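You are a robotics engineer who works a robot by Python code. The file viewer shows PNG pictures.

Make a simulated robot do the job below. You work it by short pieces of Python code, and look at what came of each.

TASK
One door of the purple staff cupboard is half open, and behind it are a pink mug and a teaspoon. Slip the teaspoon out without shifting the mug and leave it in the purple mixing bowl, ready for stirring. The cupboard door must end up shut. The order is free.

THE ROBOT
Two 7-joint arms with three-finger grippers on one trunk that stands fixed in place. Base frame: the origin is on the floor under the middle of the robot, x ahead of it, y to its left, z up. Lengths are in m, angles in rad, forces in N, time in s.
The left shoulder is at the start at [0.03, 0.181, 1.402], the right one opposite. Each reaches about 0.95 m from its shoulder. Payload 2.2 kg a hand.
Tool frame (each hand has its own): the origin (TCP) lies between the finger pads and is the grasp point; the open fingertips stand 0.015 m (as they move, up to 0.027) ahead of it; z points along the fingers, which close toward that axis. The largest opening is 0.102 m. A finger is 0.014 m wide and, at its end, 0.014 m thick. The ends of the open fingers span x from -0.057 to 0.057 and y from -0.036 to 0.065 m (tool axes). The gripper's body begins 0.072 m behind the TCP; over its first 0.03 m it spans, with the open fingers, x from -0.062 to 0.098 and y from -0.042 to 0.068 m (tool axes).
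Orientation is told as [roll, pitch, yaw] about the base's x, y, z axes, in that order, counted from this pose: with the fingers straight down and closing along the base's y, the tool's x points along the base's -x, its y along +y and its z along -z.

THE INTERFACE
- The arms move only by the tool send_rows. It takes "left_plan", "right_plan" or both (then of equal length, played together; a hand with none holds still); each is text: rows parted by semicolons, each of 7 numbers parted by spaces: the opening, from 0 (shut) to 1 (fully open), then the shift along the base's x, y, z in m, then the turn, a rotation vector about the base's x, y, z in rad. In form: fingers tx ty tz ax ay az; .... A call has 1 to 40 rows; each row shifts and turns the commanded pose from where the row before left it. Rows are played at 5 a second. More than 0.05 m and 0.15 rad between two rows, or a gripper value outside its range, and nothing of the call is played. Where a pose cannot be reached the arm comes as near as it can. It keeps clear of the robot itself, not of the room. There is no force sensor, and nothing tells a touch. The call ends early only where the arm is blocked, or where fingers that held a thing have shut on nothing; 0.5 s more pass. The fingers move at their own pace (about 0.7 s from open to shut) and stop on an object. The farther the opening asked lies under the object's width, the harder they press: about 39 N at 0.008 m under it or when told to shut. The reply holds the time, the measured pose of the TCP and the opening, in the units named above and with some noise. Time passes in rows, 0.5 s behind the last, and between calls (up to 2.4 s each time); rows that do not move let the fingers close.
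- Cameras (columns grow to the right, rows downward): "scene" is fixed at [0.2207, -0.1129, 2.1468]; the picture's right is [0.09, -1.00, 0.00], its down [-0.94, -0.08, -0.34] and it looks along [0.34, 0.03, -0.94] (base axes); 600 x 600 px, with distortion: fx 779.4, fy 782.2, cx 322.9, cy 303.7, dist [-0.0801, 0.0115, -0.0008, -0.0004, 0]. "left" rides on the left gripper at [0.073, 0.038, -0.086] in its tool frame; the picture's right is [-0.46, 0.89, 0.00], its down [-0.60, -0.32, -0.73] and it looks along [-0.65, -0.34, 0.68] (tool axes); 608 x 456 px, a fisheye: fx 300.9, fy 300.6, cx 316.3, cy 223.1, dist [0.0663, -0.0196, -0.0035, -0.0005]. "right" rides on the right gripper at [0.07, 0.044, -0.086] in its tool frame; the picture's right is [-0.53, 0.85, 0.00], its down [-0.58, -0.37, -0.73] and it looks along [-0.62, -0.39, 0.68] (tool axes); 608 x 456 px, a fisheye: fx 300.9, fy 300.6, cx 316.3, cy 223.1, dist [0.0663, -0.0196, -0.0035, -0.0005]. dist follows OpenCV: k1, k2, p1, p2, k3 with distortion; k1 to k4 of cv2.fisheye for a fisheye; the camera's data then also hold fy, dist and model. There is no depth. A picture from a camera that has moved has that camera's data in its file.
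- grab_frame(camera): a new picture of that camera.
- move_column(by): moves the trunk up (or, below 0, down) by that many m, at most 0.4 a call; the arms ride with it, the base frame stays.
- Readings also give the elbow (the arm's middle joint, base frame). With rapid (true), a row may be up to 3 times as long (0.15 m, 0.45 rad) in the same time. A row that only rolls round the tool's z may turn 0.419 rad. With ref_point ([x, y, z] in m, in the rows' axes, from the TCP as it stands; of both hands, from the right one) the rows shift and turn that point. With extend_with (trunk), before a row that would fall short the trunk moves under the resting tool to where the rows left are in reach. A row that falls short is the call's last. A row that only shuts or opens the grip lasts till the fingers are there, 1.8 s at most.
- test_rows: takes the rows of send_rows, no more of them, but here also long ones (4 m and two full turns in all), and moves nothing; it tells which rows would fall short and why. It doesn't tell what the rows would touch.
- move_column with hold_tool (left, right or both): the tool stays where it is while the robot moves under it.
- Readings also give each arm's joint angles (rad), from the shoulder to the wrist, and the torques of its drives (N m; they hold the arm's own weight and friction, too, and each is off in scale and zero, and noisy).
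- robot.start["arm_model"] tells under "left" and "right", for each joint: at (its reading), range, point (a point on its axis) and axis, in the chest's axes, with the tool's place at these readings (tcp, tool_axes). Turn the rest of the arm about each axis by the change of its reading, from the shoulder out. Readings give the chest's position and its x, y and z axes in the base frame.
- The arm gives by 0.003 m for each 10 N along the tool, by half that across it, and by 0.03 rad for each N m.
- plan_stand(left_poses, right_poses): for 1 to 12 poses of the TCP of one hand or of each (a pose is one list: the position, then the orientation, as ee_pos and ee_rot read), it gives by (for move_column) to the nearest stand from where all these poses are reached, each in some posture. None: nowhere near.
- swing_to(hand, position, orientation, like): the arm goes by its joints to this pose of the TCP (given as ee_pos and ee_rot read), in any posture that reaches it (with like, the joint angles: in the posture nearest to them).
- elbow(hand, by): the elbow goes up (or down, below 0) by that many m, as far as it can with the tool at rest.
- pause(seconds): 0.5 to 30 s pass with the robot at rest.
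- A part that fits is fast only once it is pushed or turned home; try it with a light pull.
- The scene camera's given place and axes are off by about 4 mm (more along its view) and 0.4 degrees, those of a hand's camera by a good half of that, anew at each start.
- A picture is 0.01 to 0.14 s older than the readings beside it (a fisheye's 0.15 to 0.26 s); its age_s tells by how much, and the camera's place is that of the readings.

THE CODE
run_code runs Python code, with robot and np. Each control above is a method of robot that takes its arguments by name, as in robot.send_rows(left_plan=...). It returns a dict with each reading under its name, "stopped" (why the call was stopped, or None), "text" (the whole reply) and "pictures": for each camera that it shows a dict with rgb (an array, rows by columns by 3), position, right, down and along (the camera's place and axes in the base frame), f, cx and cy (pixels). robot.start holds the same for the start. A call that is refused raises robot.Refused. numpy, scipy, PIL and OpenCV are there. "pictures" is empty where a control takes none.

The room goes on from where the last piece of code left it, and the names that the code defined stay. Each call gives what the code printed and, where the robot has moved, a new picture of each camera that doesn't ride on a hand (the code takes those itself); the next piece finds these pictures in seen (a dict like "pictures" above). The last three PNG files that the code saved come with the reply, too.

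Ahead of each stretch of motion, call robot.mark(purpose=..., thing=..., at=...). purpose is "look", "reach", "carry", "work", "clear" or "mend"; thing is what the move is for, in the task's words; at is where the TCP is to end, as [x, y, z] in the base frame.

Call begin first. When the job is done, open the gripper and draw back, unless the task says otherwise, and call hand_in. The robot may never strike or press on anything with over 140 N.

Request:
begin()

```text
The code runs in /workdir/runs/start0.
clock: 0.0
left_ee_pos: [0.4176, 0.0319, 1.6101]
left_ee_rot: [0.001, 0.001, 0.003]
left_gripper_width: 0.1002
left_joint angles: [-0.644, 0.279, -0.038, 1.414, -0.281, 1.695, 0.639]
left_joint torques: [-3.78, -11.01, -10.23, -9.16, -0.1, 0.2, -0.15]
left_elbow: [0.1352, 0.225, 1.762]
right_ee_pos: [0.3282, -0.2632, 1.5653]
right_ee_rot: [-0.003, 0.002, 0.001]
right_gripper_width: 0.0997
right_joint angles: [-0.197, -0.339, 0.22, 1.712, -0.344, 1.614, 0.194]
right_joint torques: [-1.45, -3.97, -8.46, -7.59, 0.09, 0.04, -0.01]
right_elbow: [-0.0151, -0.3174, 1.7431]
trunk travel left (down, up): [-0.487, 0.053]
chest position: [0.0023, -0.0019, 1.4001]
chest axes: [[1.0, 0.0, -0.0019], [0.0, 1.0, 0.0007], [0.0019, -0.0007, 1.0]]
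at 0 s; pictures: scene
```

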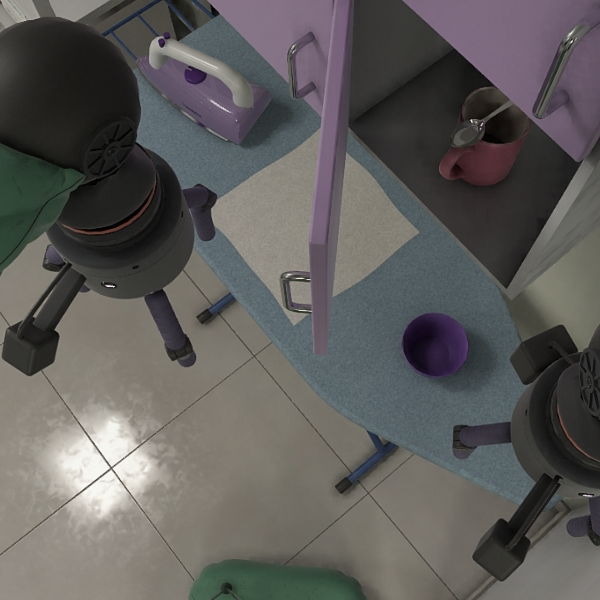

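```python
from PIL import Image
import cv2, json
print(robot.start.keys())
print(robot.start['arm_model'])
P={}
for c in ['scene','left','right']:
    r=robot.grab_frame(camera=c)
    p=r['pictures'][c]; P[c]=p
    print(c,{k:v for k,v in p.items() if k!='rgb'})
    im=Image.fromarray(p['rgb']); im.resize((im.width*2,im.height*2),Image.LANCZOS).save(f'{c}0.png')
print(r['text'])
```

```text
dict_keys(['stopped', 'text', 'clock', 'left_ee_pos', 'left_ee_rot', 'left_gripper_width', 'left_joint angles', 'left_joint torques', 'left_elbow', 'right_ee_pos', 'right_ee_rot', 'right_gripper_width', 'right_joint angles', 'right_joint torques', 'right_elbow', 'trunk travel left (down, up)', 'chest position', 'chest axes', 'pictures', 'arm_model'])
{'left': {'at': [-0.6435, 0.27838, -0.0377, 1.41441, -0.28065, 1.69471, 0.63914], 'range': [[-2.25147, 2.25147], [-1.46608, 2.05949], [-0.45379, 1.65806], [0.03491, 2.56563], [-2.86234, 2.86234], [-2.00713, 2.00713], [-3.00197, 3.00197]], 'point': [[0.0277, 0.1247, -0.156], [0.0274, 0.1823, 0.0013], [0.0682, 0.2151, 0.181], [0.1331, 0.2285, 0.3601], [0.2238, 0.1744, 0.4105], [0.4111, 0.0357, 0.4405], [0.4113, 0.0355, 0.3705]], 'axis': [[-0.0017, 0.3436, 0.9391], [0.6005, 0.7513, -0.2738], [0.6005, 0.7513, -0.2738], [0.6005, 0.7513, -0.2738], [-0.7969, 0.5904, -0.1277], [0.5952, 0.8036, 0.001], [-0.0039, 0.0017, 1.0]], 'slides': [False, False, False, False, False, False, False], 'tcp': [0.412, 0.0353, 0.212], 'tool_axes': [[-1.0, -0.0017, -0.0039], [-0.0017, 1.0, -0.0017], [0.0039, -0.0017, -1.0]]}, 'right': {'at': [-0.19792, -0.33772, 0.22009, 1.71269, -0.34331, 1.6146, 0.19443], 'range': [[-2.25147, 2.25147], [-1.46608, 2.05949], [-0.45379, 1.65806], [0.03491, 2.56563], [-2.86234, 2.86234], [-2.00713, 2.00713], [-3.00197, 3.00197]], 'point':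 [[0.0277, -0.1229, -0.1559], [0.0274, -0.1802, 0.0015], [-0.0337, -0.2521, 0.1632], [-0.0186, -0.3144, 0.3432], [0.0906, -0.3059, 0.3841], [0.321, -0.2605, 0.395], [0.3211, -0.2605, 0.325]], 'axis': [[0.0017, 0.3422, -0.9396], [-0.1973, 0.9213, 0.3352], [-0.1973, 0.9213, 0.3352], [-0.1973, 0.9213, 0.3352], [0.9801, 0.1931, 0.0463], [-0.1932, 0.9812, -0.0012], [0.0027, -0.0007, -1.0]], 'slides': [False, False, False, False, False, False, False], 'tcp': [0.3216, -0.2606, 0.1665], 'tool_axes': [[-1.0, 0.0, -0.0027], [0.0, 1.0, -0.0007], [0.0027, -0.0007, -1.0]]}}
scene {'position': array([ 0.2207, -0.1129,  2.1468]), 'right': array([ 0.0901, -0.9959,  0.    ]), 'down': array([-0.937 , -0.0847, -0.3389]), 'along': array([ 0.3375,  0.0305, -0.9408]), 'f': 779.4, 'cx': 322.9, 'cy': 303.7, 'fy': 782.2, 'dist': array([-0.0801,  0.0115, -0.0008, -0.0004,  0.    ]), 'model': 'radial', 'age_s': 0.05}
left {'position': array([0.3429, 0.0714, 1.6948]), 'right': array([4.635e-01, 8.861e-01, 2.000e-04]), 'down': array([ 0.6043, -0.3162,  0.7314]), 'along': array([ 0.6482, -0.3389, -0.682 ]), 'f': 300.9, 'cx': 316.3, 'cy': 223.1, 'fy': 300.6, 'dist': array([ 0.0663, -0.0196, -0.0035, -0.0005]), 'model': 'fisheye', 'age_s': 0.241}
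right {'position': array([ 0.2575, -0.2193,  1.6503]), 'right': array([5.351e-01, 8.448e-01, 6.000e-04]), 'down': array([ 0.5774, -0.3663,  0.7297]), 'along': array([ 0.6165, -0.3901, -0.6838]), 'f': 300.9, 'cx': 316.3, 'cy': 223.1, 'fy': 300.6, 'dist': array([ 0.0663, -0.0196, -0.0035, -0.0005]), 'model': 'fisheye', 'age_s': 0.249}
taken
at 0 s; pictures: scene0.png, left0.png, right0.png
```

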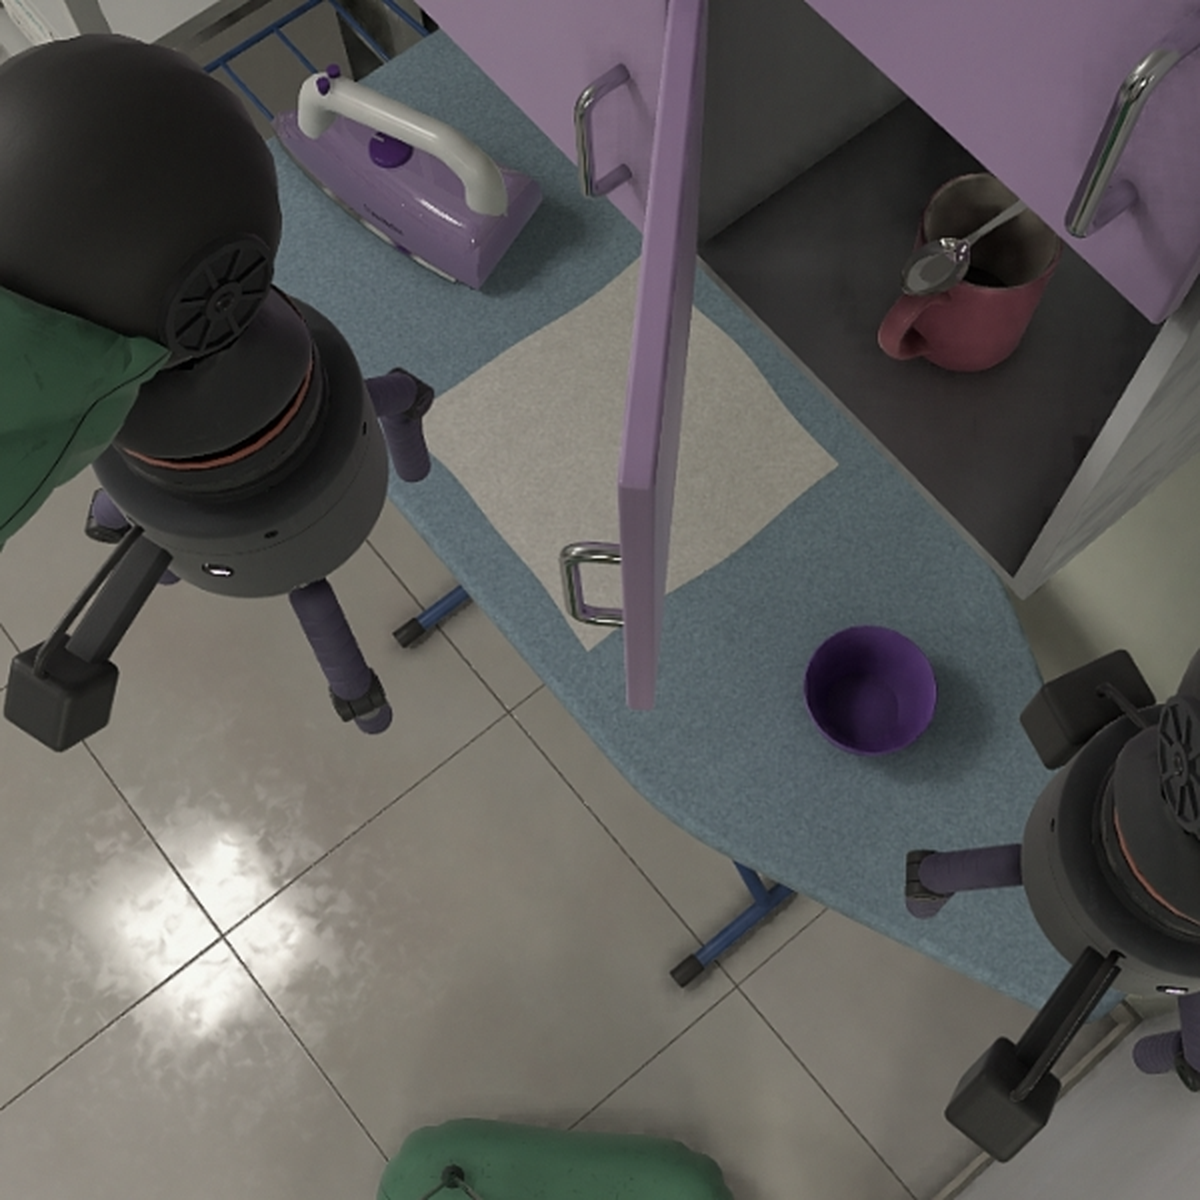

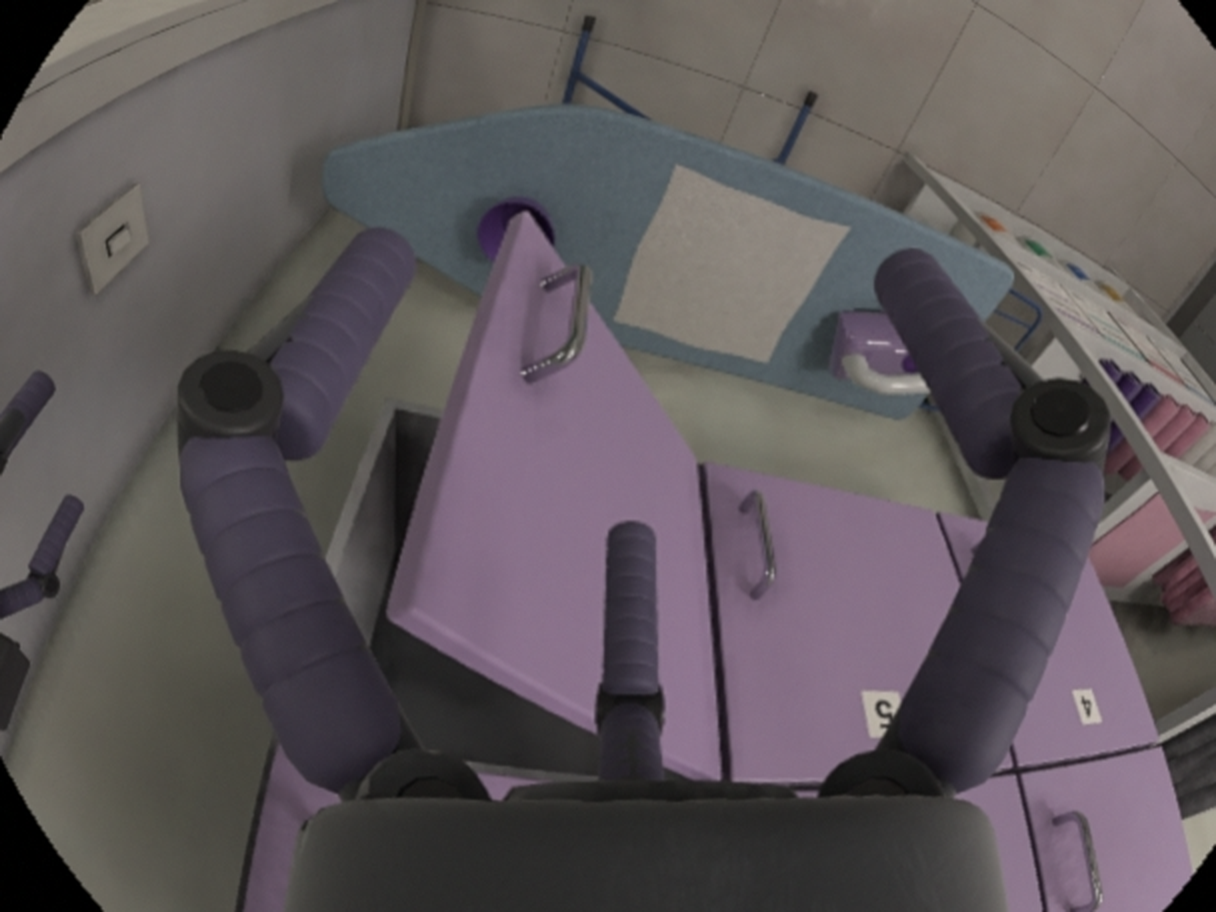

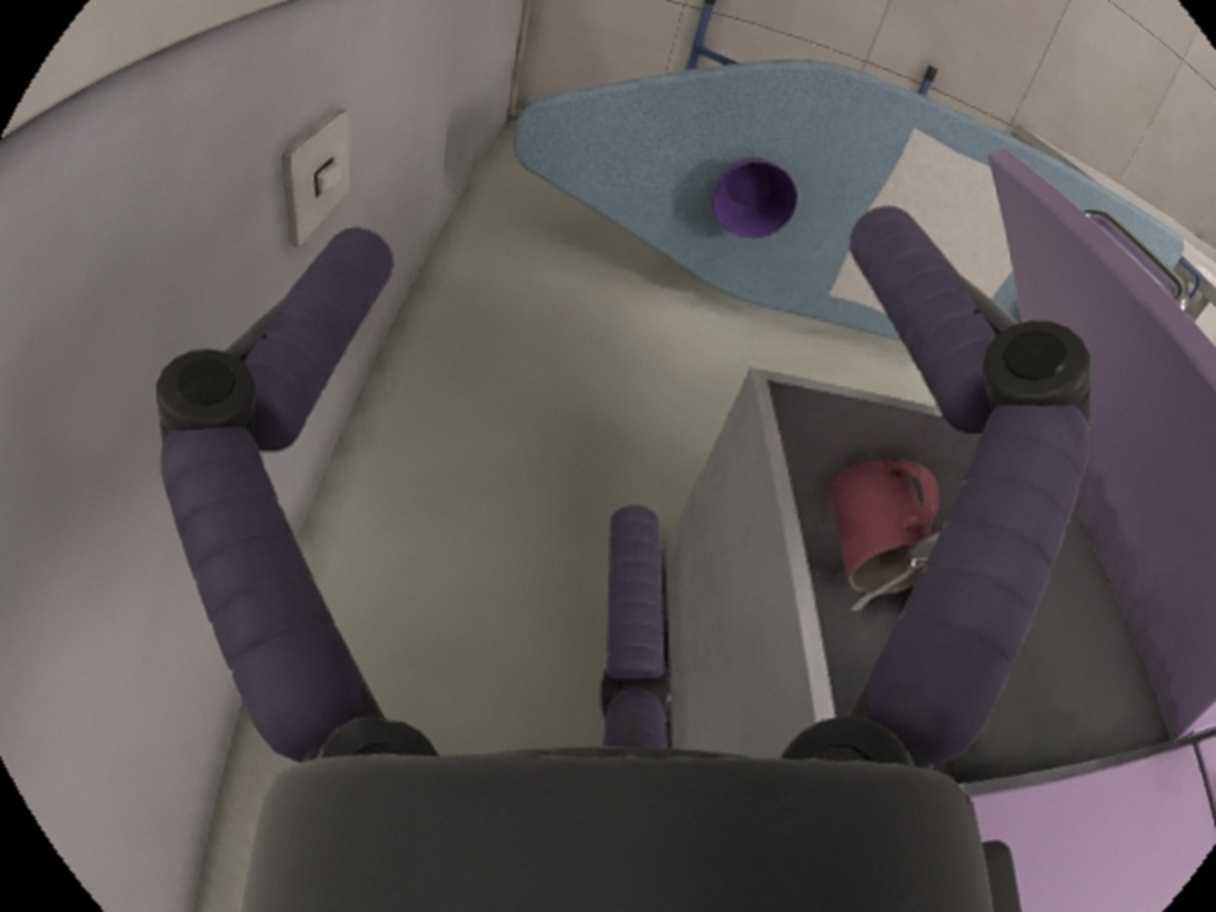

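```python
from scipy.spatial.transform import Rotation as Rot
from scipy.optimize import least_squares
from PIL import ImageDraw
np.set_printoptions(precision=4,suppress=True)
def Kof(p): return np.array([[p['f'],0,p['cx']],[0,p['fy'],p['cy']],[0,0,1.]])
def Rof(p):
    R=np.array([p['right'],p['down'],p['along']]); u,s,vt=np.linalg.svd(R); return u@vt
def ray(p,uv):
    a=np.array(uv,float).reshape(1,1,2)
    if p['model']=='fisheye': n=cv2.fisheye.undistortPoints(a,Kof(p),np.array(p['dist']))
    else: n=cv2.undistortPoints(a,Kof(p),np.array(p['dist']))
    d=Rof(p).T@np.r_[n.ravel(),1]; return np.array(p['position']),d/np.linalg.norm(d)
def proj(p,X):
    X=np.atleast_2d(np.array(X,float)); c=(X-p['position'])@Rof(p).T
    if p['model']=='fisheye':
        r=np.hypot(c[:,0],c[:,1])+1e-12; th=np.arctan2(r,c[:,2]); k=p['dist']
        td=th*(1+k[0]*th**2+k[1]*th**4+k[2]*th**6+k[3]*th**8)
        return np.c_[p['f']*td*c[:,0]/r+p['cx'],p['fy']*td*c[:,1]/r+p['cy']]
    o,_=cv2.projectPoints(c,np.zeros(3),np.zeros(3),Kof(p),np.array(p['dist'])); return o.reshape(-1,2)
def tri(obs):
    A=np.zeros((3,3));b=np.zeros(3);rs=[ray(p,uv) for p,uv in obs]
    for o,d in rs:
        M=np.eye(3)-np.outer(d,d);A+=M;b+=M@o
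    X=np.linalg.solve(A,b)
    return X,np.array([np.linalg.norm(np.cross(X-o,d)) for o,d in rs])
def onz(p,uv,z):
    o,d=ray(p,uv); return o+d*(z-o[2])/d[2]
def avg(c,n=8):
    ps=[robot.grab_frame(camera=c)['pictures'][c] for i in range(n)]
    p=dict(ps[-1]); p['rgb']=np.mean([q['rgb'].astype(float) for q in ps],0).round().astype(np.uint8)
    for k in ['position','right','down','along']: p[k]=np.mean([q[k] for q in ps],0)
    return p
def crop(p,box,s,name,gamma=0.7,pts=None,lines=None,step=10):
    a=(255*(p['rgb']/255.)**gamma).astype(np.uint8)
    im=Image.fromarray(a).crop(box); im=im.resize((im.width*s,im.height*s),Image.BICUBIC)
    d=ImageDraw.Draw(im)
    T=lambda u,v:((u-box[0]+.5)*s,(v-box[1]+.5)*s)
    for u in range((box[0]//step+1)*step,box[2],step):
        x=T(u,0)[0]; d.line([x,0,x,8],fill='yellow'); d.text((x-8,9),str(u),fill='yellow')
    for v in range((box[1]//step+1)*step,box[3],step):
        y=T(0,v)[1]; d.line([0,y,8,y],fill='yellow'); d.text((10,y-5),str(v),fill='yellow')
    if pts is not None:
        for u,v in pts:
            x,y=T(u,v); d.ellipse([x-2,y-2,x+2,y+2],fill='lime')
    for L in (lines or []):
        d.line([T(u,v) for u,v in L],fill='cyan')
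    im.save(name)
S0=avg('scene');L0=avg('left');R0=avg('right')
crop(S0,(425,70,545,195),8,'a.png')
crop(R0,(400,215,490,320),10,'b.png')
h=lambda u,v:(u/2-.25,v/2-.25)
print('door bottom tip',tri([(S0,h(640,708)),(L0,h(524,212)),(R0,h(998,152))]))
print('door top tip',tri([(S0,h(637,488)),(L0,h(398,615))]))
print('cup bottom right corner',tri([(S0,h(1025,597)),(L0,h(389,402)),(R0,h(752,369))]))
print('bowl',tri([(S0,h(871,690)),(R0,h(755,199))]))
print('hinge bottom',tri([(S0,h(697,252)),(L0,h(698,463))]))
```

```text
door bottom tip (array([ 0.4659, -0.0824,  1.3011]), array([0.0051, 0.0029, 0.0028]))
door top tip (array([ 0.4655, -0.0865,  1.6034]), array([0.002, 0.002]))
cup bottom right corner (array([ 0.5568, -0.3021,  1.2935]), array([0.0049, 0.0048, 0.004 ]))
bowl (array([ 0.5961, -0.2569,  0.946 ]), array([0.004, 0.004]))
hinge bottom (array([ 0.7846, -0.0905,  1.2786]), array([0.0073, 0.0073]))
at 0 s; pictures: a.png, b.png
```

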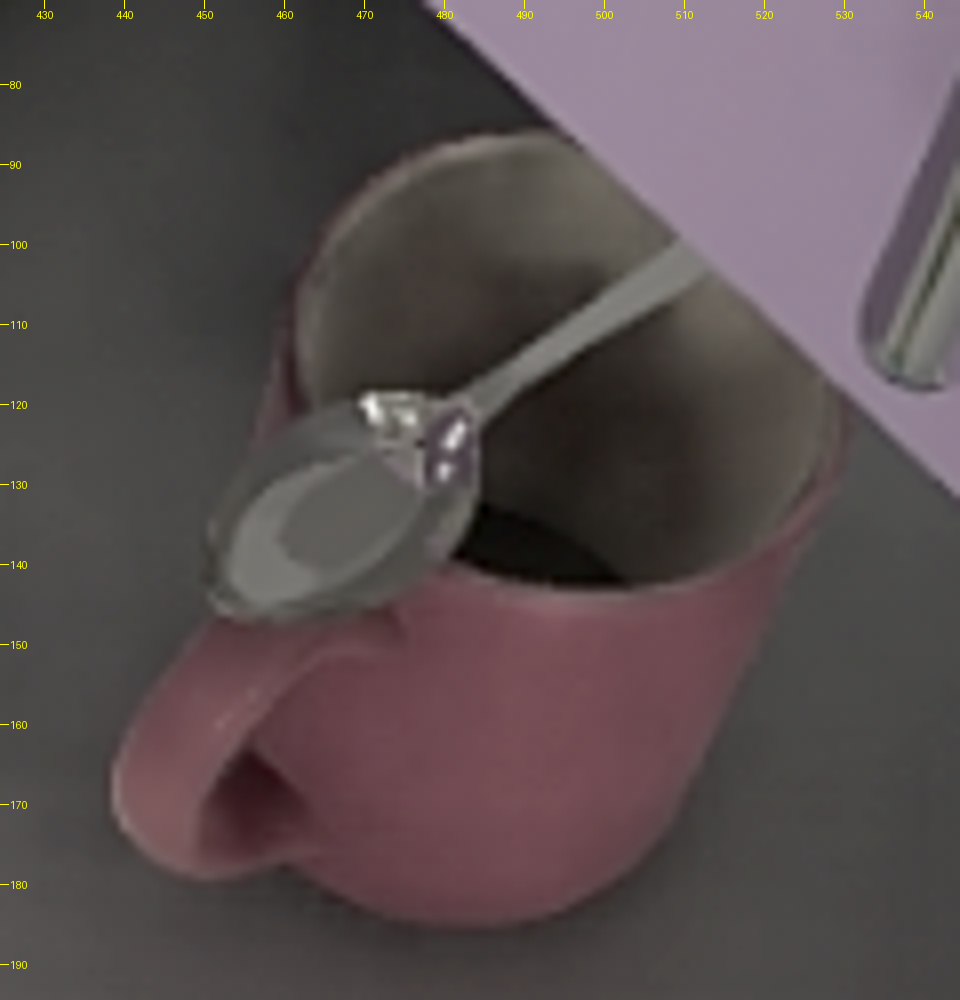

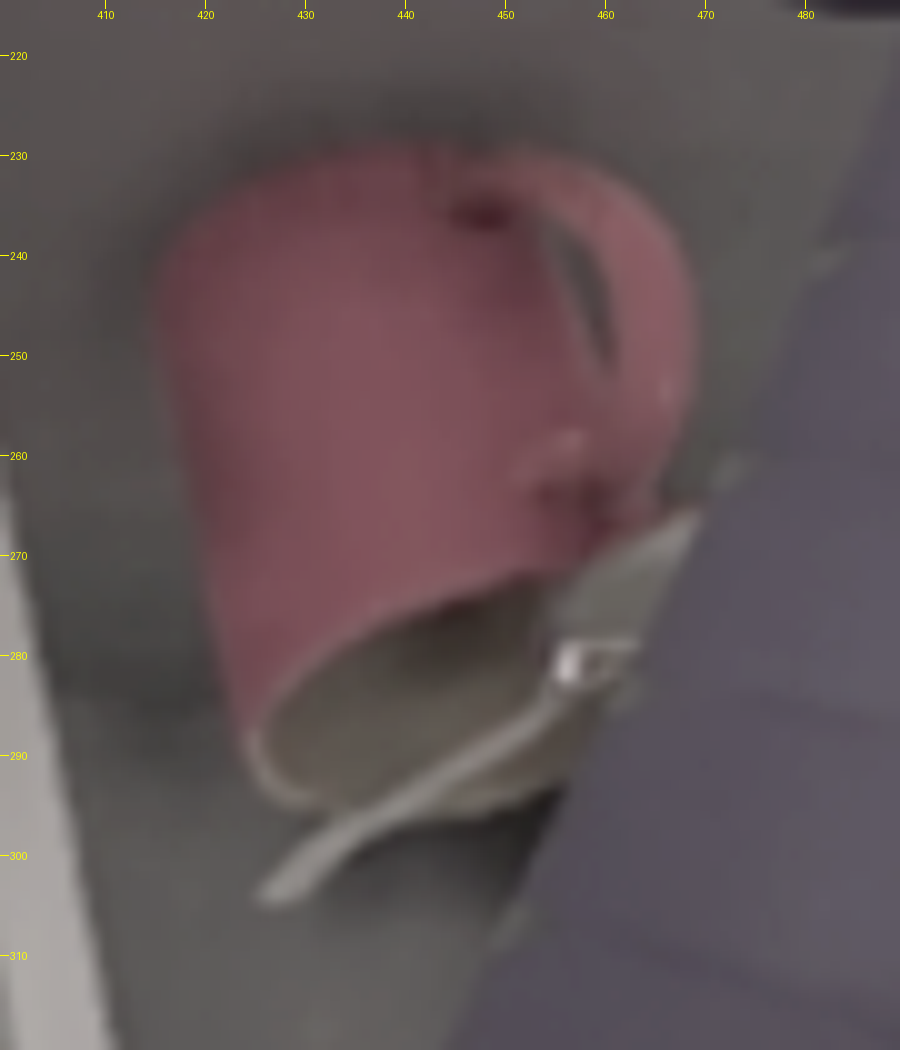

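```python
crop(S0,(265,220,385,370),7,'a.png')
crop(S0,(390,250,540,390),7,'b.png')
crop(S0,(270,10,420,160),7,'c.png')
```

```text
at 0 s; pictures: a.png, b.png, c.png
```

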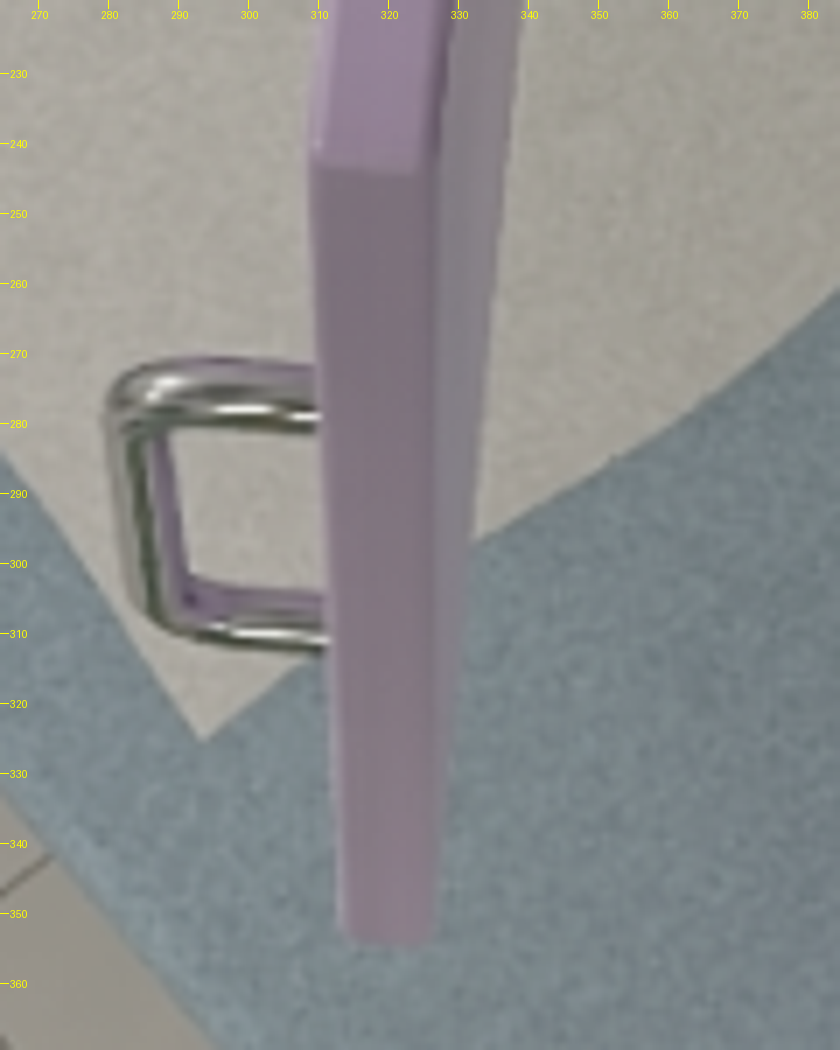

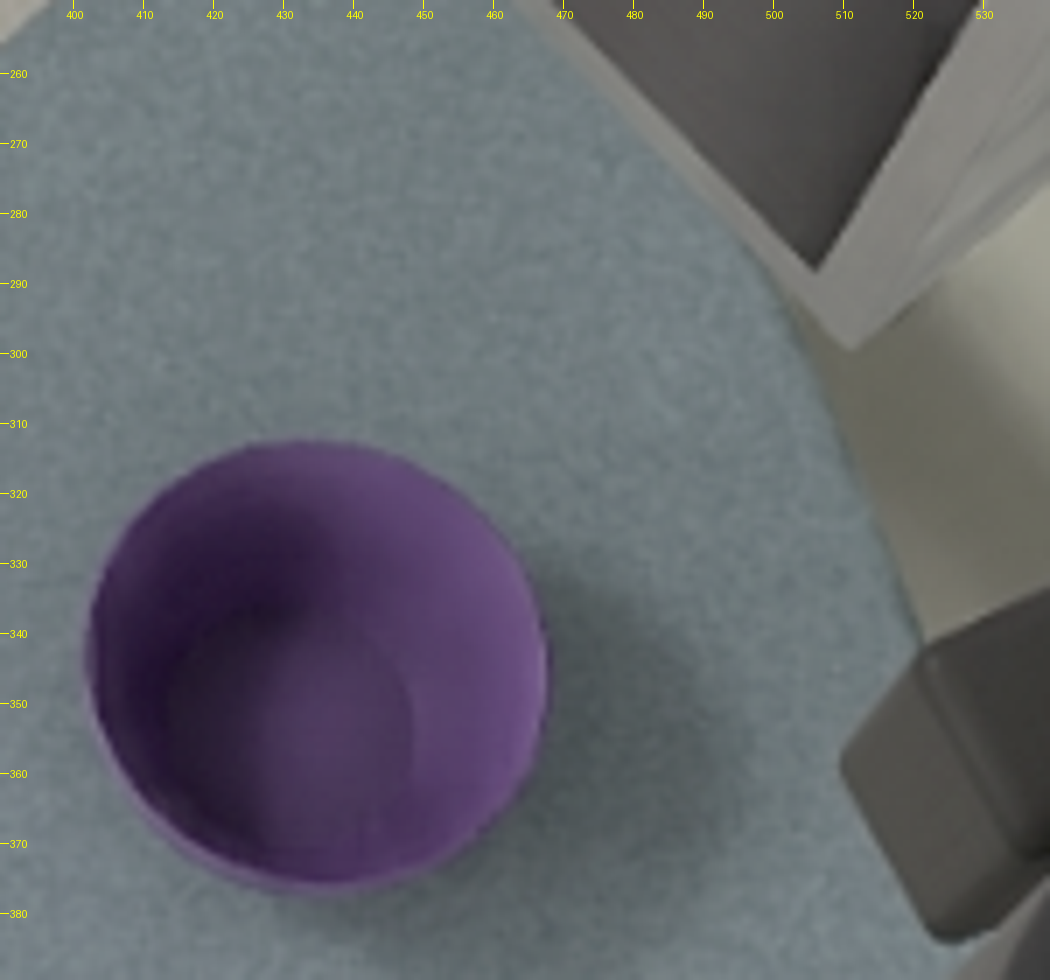

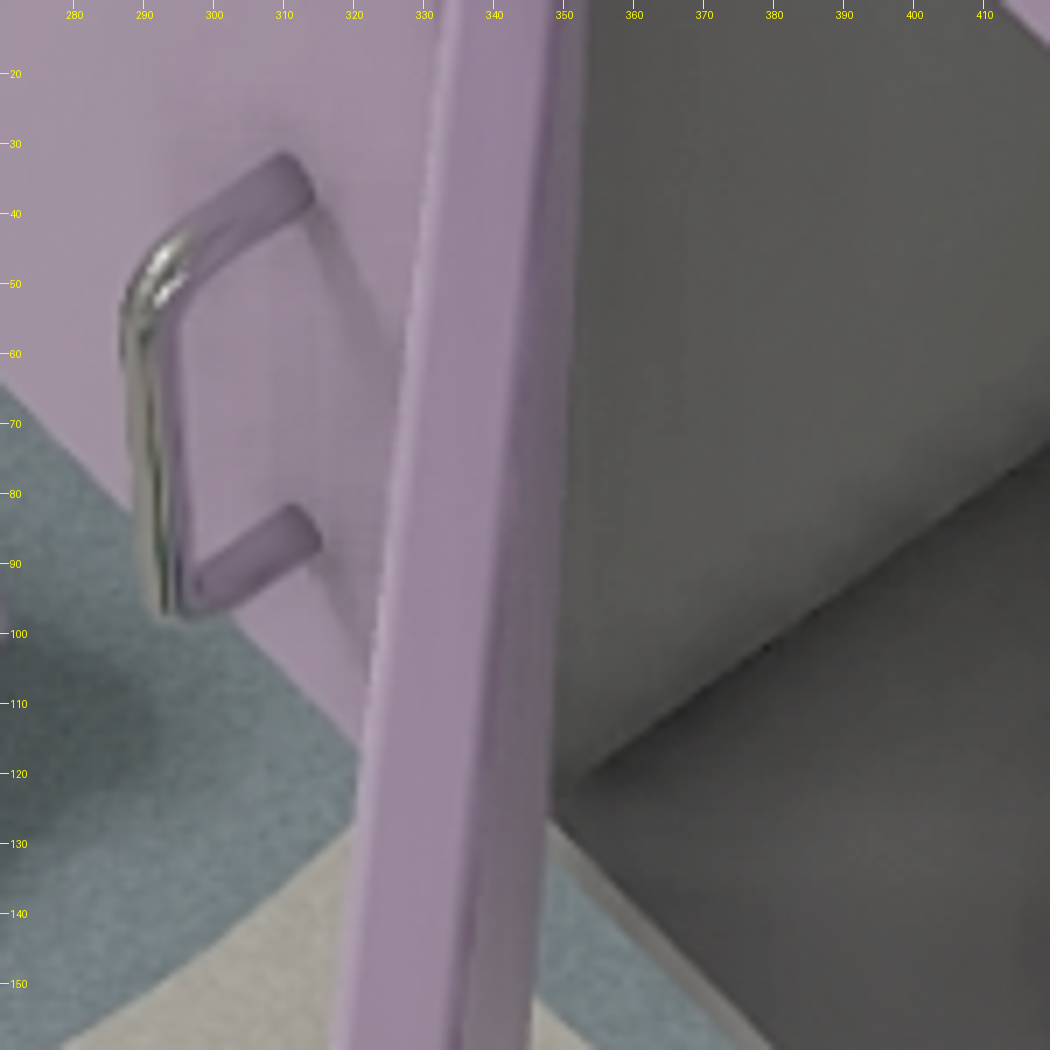

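```python
crop(R0,(340,55,520,215),6,'a.png')
crop(L0,(180,70,430,320),4,'b.png')
crop(R0,(380,300,608,456),5,'c.png')
```

```text
at 0 s; pictures: a.png, b.png, c.png
```

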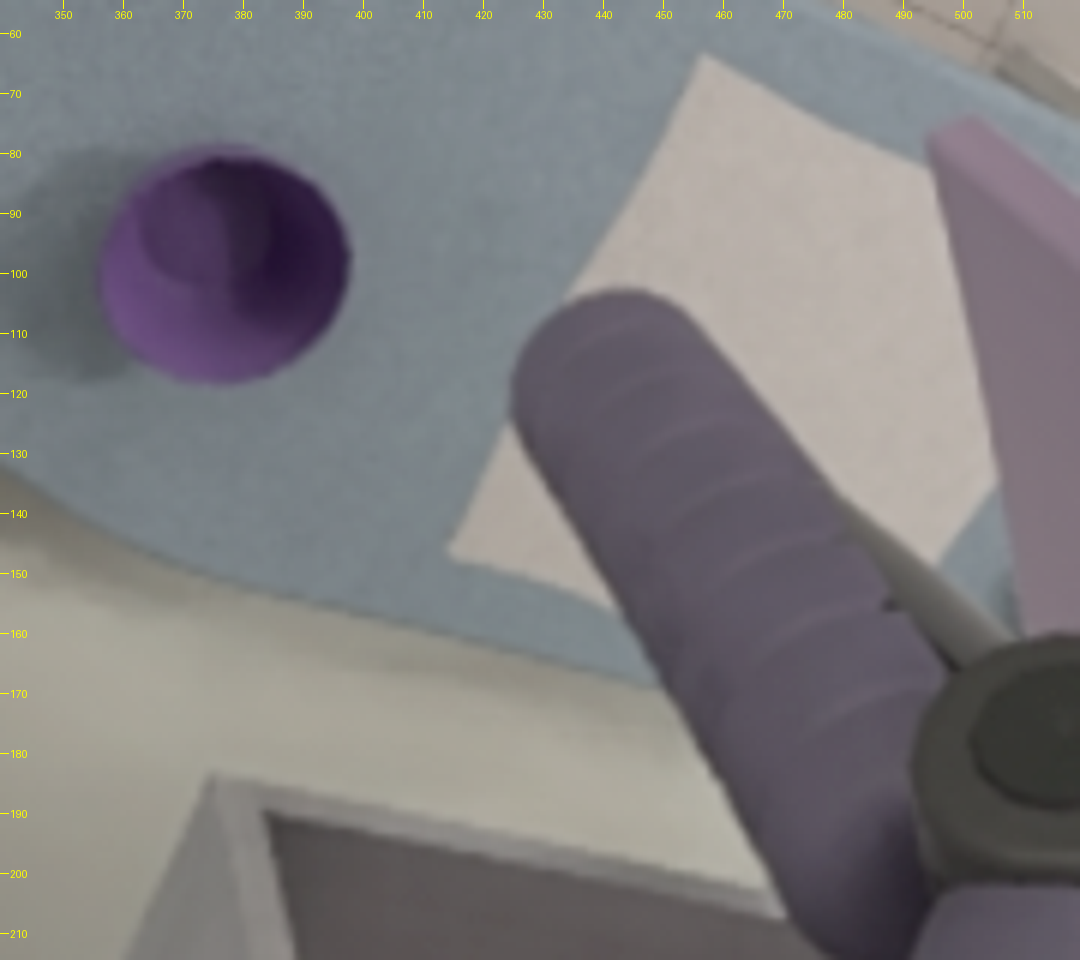

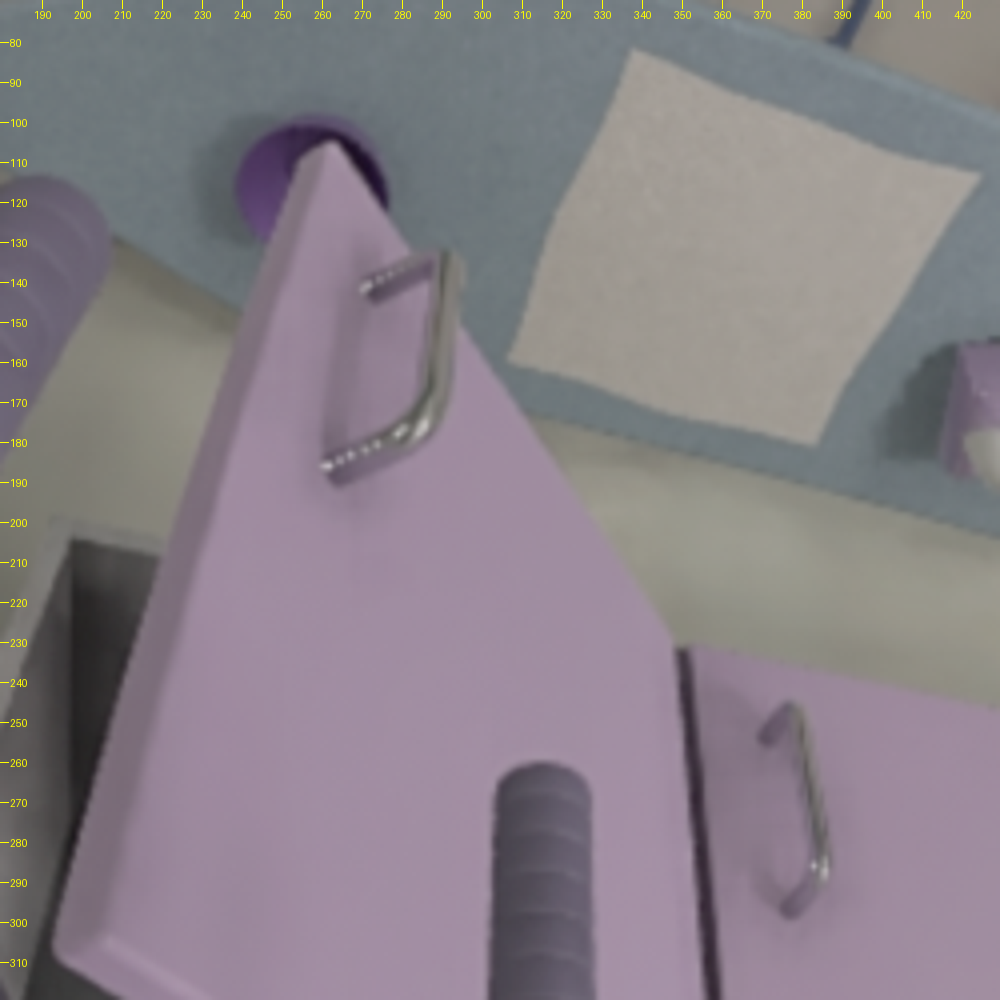

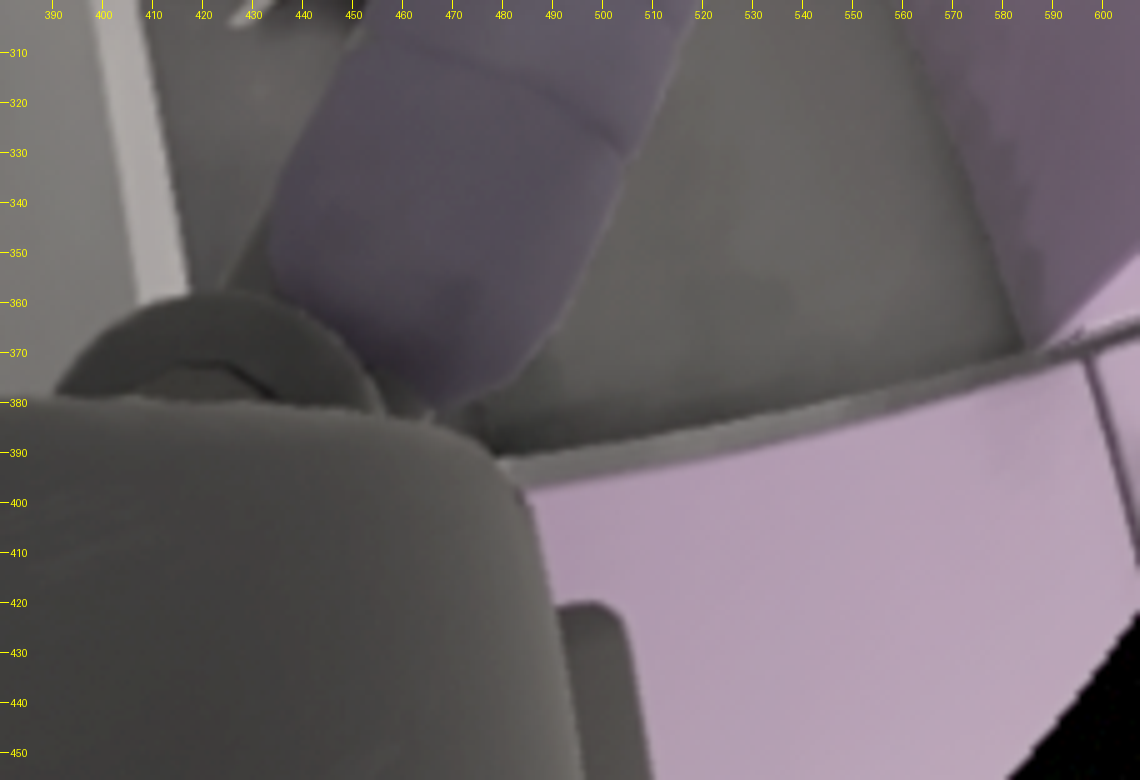

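```python
def adj(p,x):
    q=dict(p); R=Rot.from_rotvec(x[3:6]).as_matrix()
    q['position']=p['position']+x[:3]
    for k in ['right','down','along']: q[k]=R@p[k]
    return q
F={'clothA':{'S':(293.3,325.5),'R':(456.3,63),'L':(337.3,81.3)},
'clothB':{'S':(419,231.7),'R':(413.7,146.7),'L':(306,159.7)},
'inBR':{'S':(506,288.5),'R':(383,189.3),'L':(197,204)},
'outBR':{'S':(511,300),'R':(374.7,182.8),'L':(192.7,198.5)},
'doorBo':{'S':(313.3,354),'R':(501.5,73.3),'L':(262.5,104)},
'doorBi':{'S':(326.3,355),'R':(493.5,77),'L':(254.3,108.3)},
'doorTo':{'S':(309.5,242.5),'L':(205.5,304.5)},
'doorTi':{'S':(326,244),'L':(192.5,307.5)},
'nhT':{'S':(311.5,35),'L':(377,297)},'nhB':{'S':(313,84.7),'L':(371,253.7)},
'bowl':{'S':(434.8,344.3),'R':(376.8,99.3)},
'bowlbot':{'S':(430.5,353.5),'R':(373.8,91.7)},
'foot1':{'S':h(686,973),'L':h(589,23)},
'foot2':{'S':h(408,634),'L':h(811,99),'R':h(931,73)},
'neck':{'S':(483,121.5),'R':(455,285)},
}
cams0={'S':S0,'L':L0,'R':R0}
names=list(F)
X0=np.array([tri([(cams0[c],uv) for c,uv in F[n].items()])[0] for n in names])
def res(x):
    cs={c:adj(cams0[c],x[6*i:6*i+6]) for i,c in enumerate('SLR')}
    X=x[18:].reshape(-1,3); r=[]
    for n,Xn in zip(names,X):
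        for c,uv in F[n].items(): r+=list((proj(cs[c],Xn)[0]-uv)/0.6)
    sig=np.r_[[.003,.003,.005],[.005]*3,[.002]*3,[.004]*3,[.002]*3,[.004]*3]
    return np.r_[r,x[:18]/sig]
s=least_squares(res,np.r_[np.zeros(18),X0.ravel()],loss='soft_l1')
print(s.x[:18].reshape(3,6), s.cost)
cs={c:adj(cams0[c],s.x[6*i:6*i+6]) for i,c in enumerate('SLR')}
S,L,R=cs['S'],cs['L'],cs['R']
for n,Xn,Xo in zip(names,s.x[18:].reshape(-1,3),X0): print(n,Xn,Xo,[np.round(proj(cs[c],Xn)[0]-uv,1) for c,uv in F[n].items()])
```

```text
[[-0.0018  0.0012  0.0009  0.0046 -0.0026 -0.0012]
 [ 0.0002 -0.0005 -0.0006  0.0019  0.0047 -0.0011]
 [ 0.0005 -0.      0.0005 -0.0029 -0.0005  0.0023]] 6.88913532051704
clothA [ 0.6382 -0.0172  0.8645] [ 0.6362 -0.0197  0.8705] [array([0. , 0.3]), array([0. , 0.3]), array([0.2, 0.1])]
clothB [ 0.8365 -0.2261  0.8637] [ 0.8356 -0.2278  0.866 ] [array([-0.1,  0.2]), array([-0.1,  0.1]), array([0.2, 0.2])]
inBR [ 0.5607 -0.291   1.3059] [ 0.5619 -0.2932  1.3047] [array([-0.1,  0. ]), array([-0.1,  0.2]), array([ 0. , -0.1])]
outBR [ 0.5518 -0.2993  1.2942] [ 0.5533 -0.3017  1.2929] [array([-0.2, -0.2]), array([-0.2,  0.1]), array([-0.2, -0.3])]
doorBo [ 0.4634 -0.0758  1.3033] [ 0.4634 -0.0776  1.3037] [array([0.4, 0.2]), array([ 0.2, -0.2]), array([0.4, 0.2])]
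doorBi [ 0.4627 -0.0895  1.3053] [ 0.4628 -0.0912  1.3054] [array([-0.5,  0.3]), array([-0.3,  0.1]), array([0. , 0.6])]
doorTo [ 0.4646 -0.0771  1.6032] [ 0.4659 -0.0799  1.6026] [array([-0.1, -0.2]), array([-0.1, -0.1])]
doorTi [ 0.4643 -0.0898  1.6033] [ 0.4656 -0.0926  1.6028] [array([-0., -0.]), array([-0., -0.])]
nhT [ 0.7856 -0.0454  1.4459] [ 0.7839 -0.047   1.4483] [array([-0., -0.]), array([-0., -0.])]
nhB [ 0.787  -0.0455  1.3522] [ 0.786  -0.0475  1.3543] [array([0., 0.]), array([0.1, 0. ])]
bowl [ 0.6109 -0.2575  0.9126] [ 0.6005 -0.2579  0.9352] [array([-0.,  0.]), array([-0.,  0.])]
bowlbot [ 0.6097 -0.2568  0.8627] [ 0.5978 -0.2571  0.8907] [array([ 0.1, -0. ]), array([ 0.1, -0.1])]
foot1 [ 0.4833 -0.1341 -0.0441] [ 0.4968 -0.1482 -0.1404] [array([ 0.1, -0.2]), array([-0.1, -0.7])]
foot2 [ 0.932   0.3141 -0.0171] [0.9196 0.3031 0.0226] [array([-0.1, -0.4]), array([-0.6, -0.2]), array([-0.1, -0.2])]
neck [ 0.7094 -0.2415  1.4177] [ 0.7081 -0.2437  1.4176] [array([ 0.4, -0. ]), array([ 0.6, -0.3])]
at 0 s; pictures: none, as the robot has not moved
```

```python
zf=1.306
a=onz(S,(506,288.5),zf); b=onz(S,(348,126),zf); print('front edge',a,b,np.degrees(np.arctan2(*(b-a)[[1,0]])))
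c1=onz(S,(354,120),zf); c2=onz(S,(419,72.5),zf); print('left wall',c1,c2,np.degrees(np.arctan2(*(c2-c1)[[1,0]])))
d1=onz(S,(309.5,242.5),1.603); d2=onz(S,(333,10),1.603); print('door top outer',d1,d2,np.degrees(np.arctan2(*(d2-d1)[[1,0]])))
rimS=[(461,110),(463,102.5),(470,93.3),(480,87.3),(490,85.7),(529.5,122),(527,131),(520,139),(510,143.7),(500,144.7),(490,143.3),(482,140.5)]
rimR=[(424,289),(426,283.5),(430,279.5),(440,274.3),(450,271.5),(426,293.5),(430,295.7),(445,296.5),(455,293.7)]
def circ_res(x,obs):
    r=[]
    for p,uvs in obs:
        t=np.linspace(0,2*np.pi,1440); pp=proj(p,np.c_[x[0]+x[3]*np.cos(t),x[1]+x[3]*np.sin(t),x[2]+0*t])
        for uv in uvs: r.append(cv2.pointPolygonTest(pp.astype(np.float32).reshape(-1,1,2),(float(uv[0]),float(uv[1])),True))
    return np.array(r)
m=least_squares(circ_res,[.72,-.25,1.41,.038],args=([(S,rimS),(R,rimR)],),diff_step=1e-4); print('mug',m.x,m.fun)
mug=m.x
for z in [1.405,1.41,1.415,1.42]:
    print(z,'tip',onz(S,(451.3,144.7),z),'neck',onz(S,(483.5,121),z),'h',onz(S,(511,101),z),'end',onz(R,(426,304.5),z),'w',np.linalg.norm(onz(S,(460,122.5),z)-onz(S,(475,143.3),z)))
print('bowl rim',np.linalg.norm(onz(S,(401.5,342),.913)-onz(S,(468.3,346),.913)), 'bottom',np.linalg.norm(onz(S,(413,352),.865)-onz(S,(448.5,354),.865)))
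```

```text
front edge [ 0.5606 -0.291   1.306 ] [ 0.7622 -0.0913  1.306 ] 44.74785603720553
left wall [ 0.7716 -0.0981  1.306 ] [ 0.8512 -0.1769  1.306 ] -44.71485328137766
door top outer [ 0.4646 -0.0771  1.603 ] [ 0.6871 -0.0764  1.603 ] 0.1758462561575313
mug [ 0.7311 -0.2583  1.401   0.0394] [-0.0751 -0.0159  0.1235 -0.0949  0.337   0.6698 -0.2434 -0.6227 -0.4382
  0.1465  0.5709  0.691   0.4737 -0.151  -0.4876 -0.567  -0.8552  0.3041
  0.0213 -0.8428 -1.2051]
1.405 tip [ 0.6847 -0.2087  1.405 ] neck [ 0.7186 -0.2439  1.405 ] h [ 0.7481 -0.2747  1.405 ] end [ 0.772  -0.3066  1.405 ] w 0.030521998328749973
1.41 tip [ 0.6815 -0.2081  1.41  ] neck [ 0.7152 -0.243   1.41  ] h [ 0.7445 -0.2736  1.41  ] end [ 0.7615 -0.3048  1.41  ] w 0.030316507794967276
1.415 tip [ 0.6784 -0.2074  1.415 ] neck [ 0.7118 -0.2421  1.415 ] h [ 0.7409 -0.2725  1.415 ] end [ 0.7511 -0.303   1.415 ] w 0.030111017261184394
1.42 tip [ 0.6753 -0.2068  1.42  ] neck [ 0.7085 -0.2412  1.42  ] h [ 0.7374 -0.2714  1.42  ] end [ 0.7406 -0.3013  1.42  ] w 0.029905526727401602
bowl rim 0.11091524683161695 bottom 0.060970451335423406
at 0 s; pictures: none, as the robot has not moved
```

```python
R_ref=np.diag([-1.,1,-1])
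def Rtool(rpy): return Rot.from_euler('xyz',rpy).as_matrix()@R_ref
def rpy_of(Rt): return Rot.from_matrix(Rt@R_ref.T).as_euler('xyz')
st=robot.start
pl=np.array(st['left_ee_pos']);Rl=Rtool(st['left_ee_rot']);pr=np.array(st['right_ee_pos']);Rr=Rtool(st['right_ee_rot'])
t=np.linspace(0,2*np.pi,60)
def ring(p,Rt,z,r): return p+np.c_[r*np.cos(t),r*np.sin(t),z+0*t]@Rt.T
def sph(cam,c,r):
    d=c-cam['position'];D=np.linalg.norm(d);d/=D;a=np.cross(d,[0,1,0.]);a/=np.linalg.norm(a);b=np.cross(d,a)
    rr=r*D/np.sqrt(D*D-r*r)
    return proj(cam,c+rr*(np.outer(np.cos(t),a)+np.outer(np.sin(t),b)))
fd=np.array([[0,1,0],[.866,-.5,0],[-.866,-.5,0]])
lines=[proj(S,ring(pl,Rl,z,r)) for z,r in [(-.072,.042),(-.10,.042),(-.13,.042)]]+[sph(S,pl+Rl@[0,0,-.2285],.04)]+[sph(S,pl+Rl@(f*.057+[0,0,.008]),.007) for f in fd]
crop(S,(0,0,260,390),3,'a.png',gamma=.5,lines=lines,step=20)
lines=[proj(S,ring(pr,Rr,z,r)) for z,r in [(-.072,.042),(-.10,.042),(-.13,.042)]]+[sph(S,pr+Rr@[0,0,-.2285],.04)]+[sph(S,pr+Rr@(f*.057+[0,0,.008]),.007) for f in fd]
crop(S,(430,300,600,600),4,'b.png',gamma=.5,lines=lines,step=20)
crop(R,(0,0,608,456),2,'c.png',lines=[sph(R,pr+Rr@(f*.057+[0,0,z]),.007) for f in fd for z in [.008,-.01,-.025]],step=20)
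```

```text
at 0 s; pictures: a.png, b.png, c.png
```

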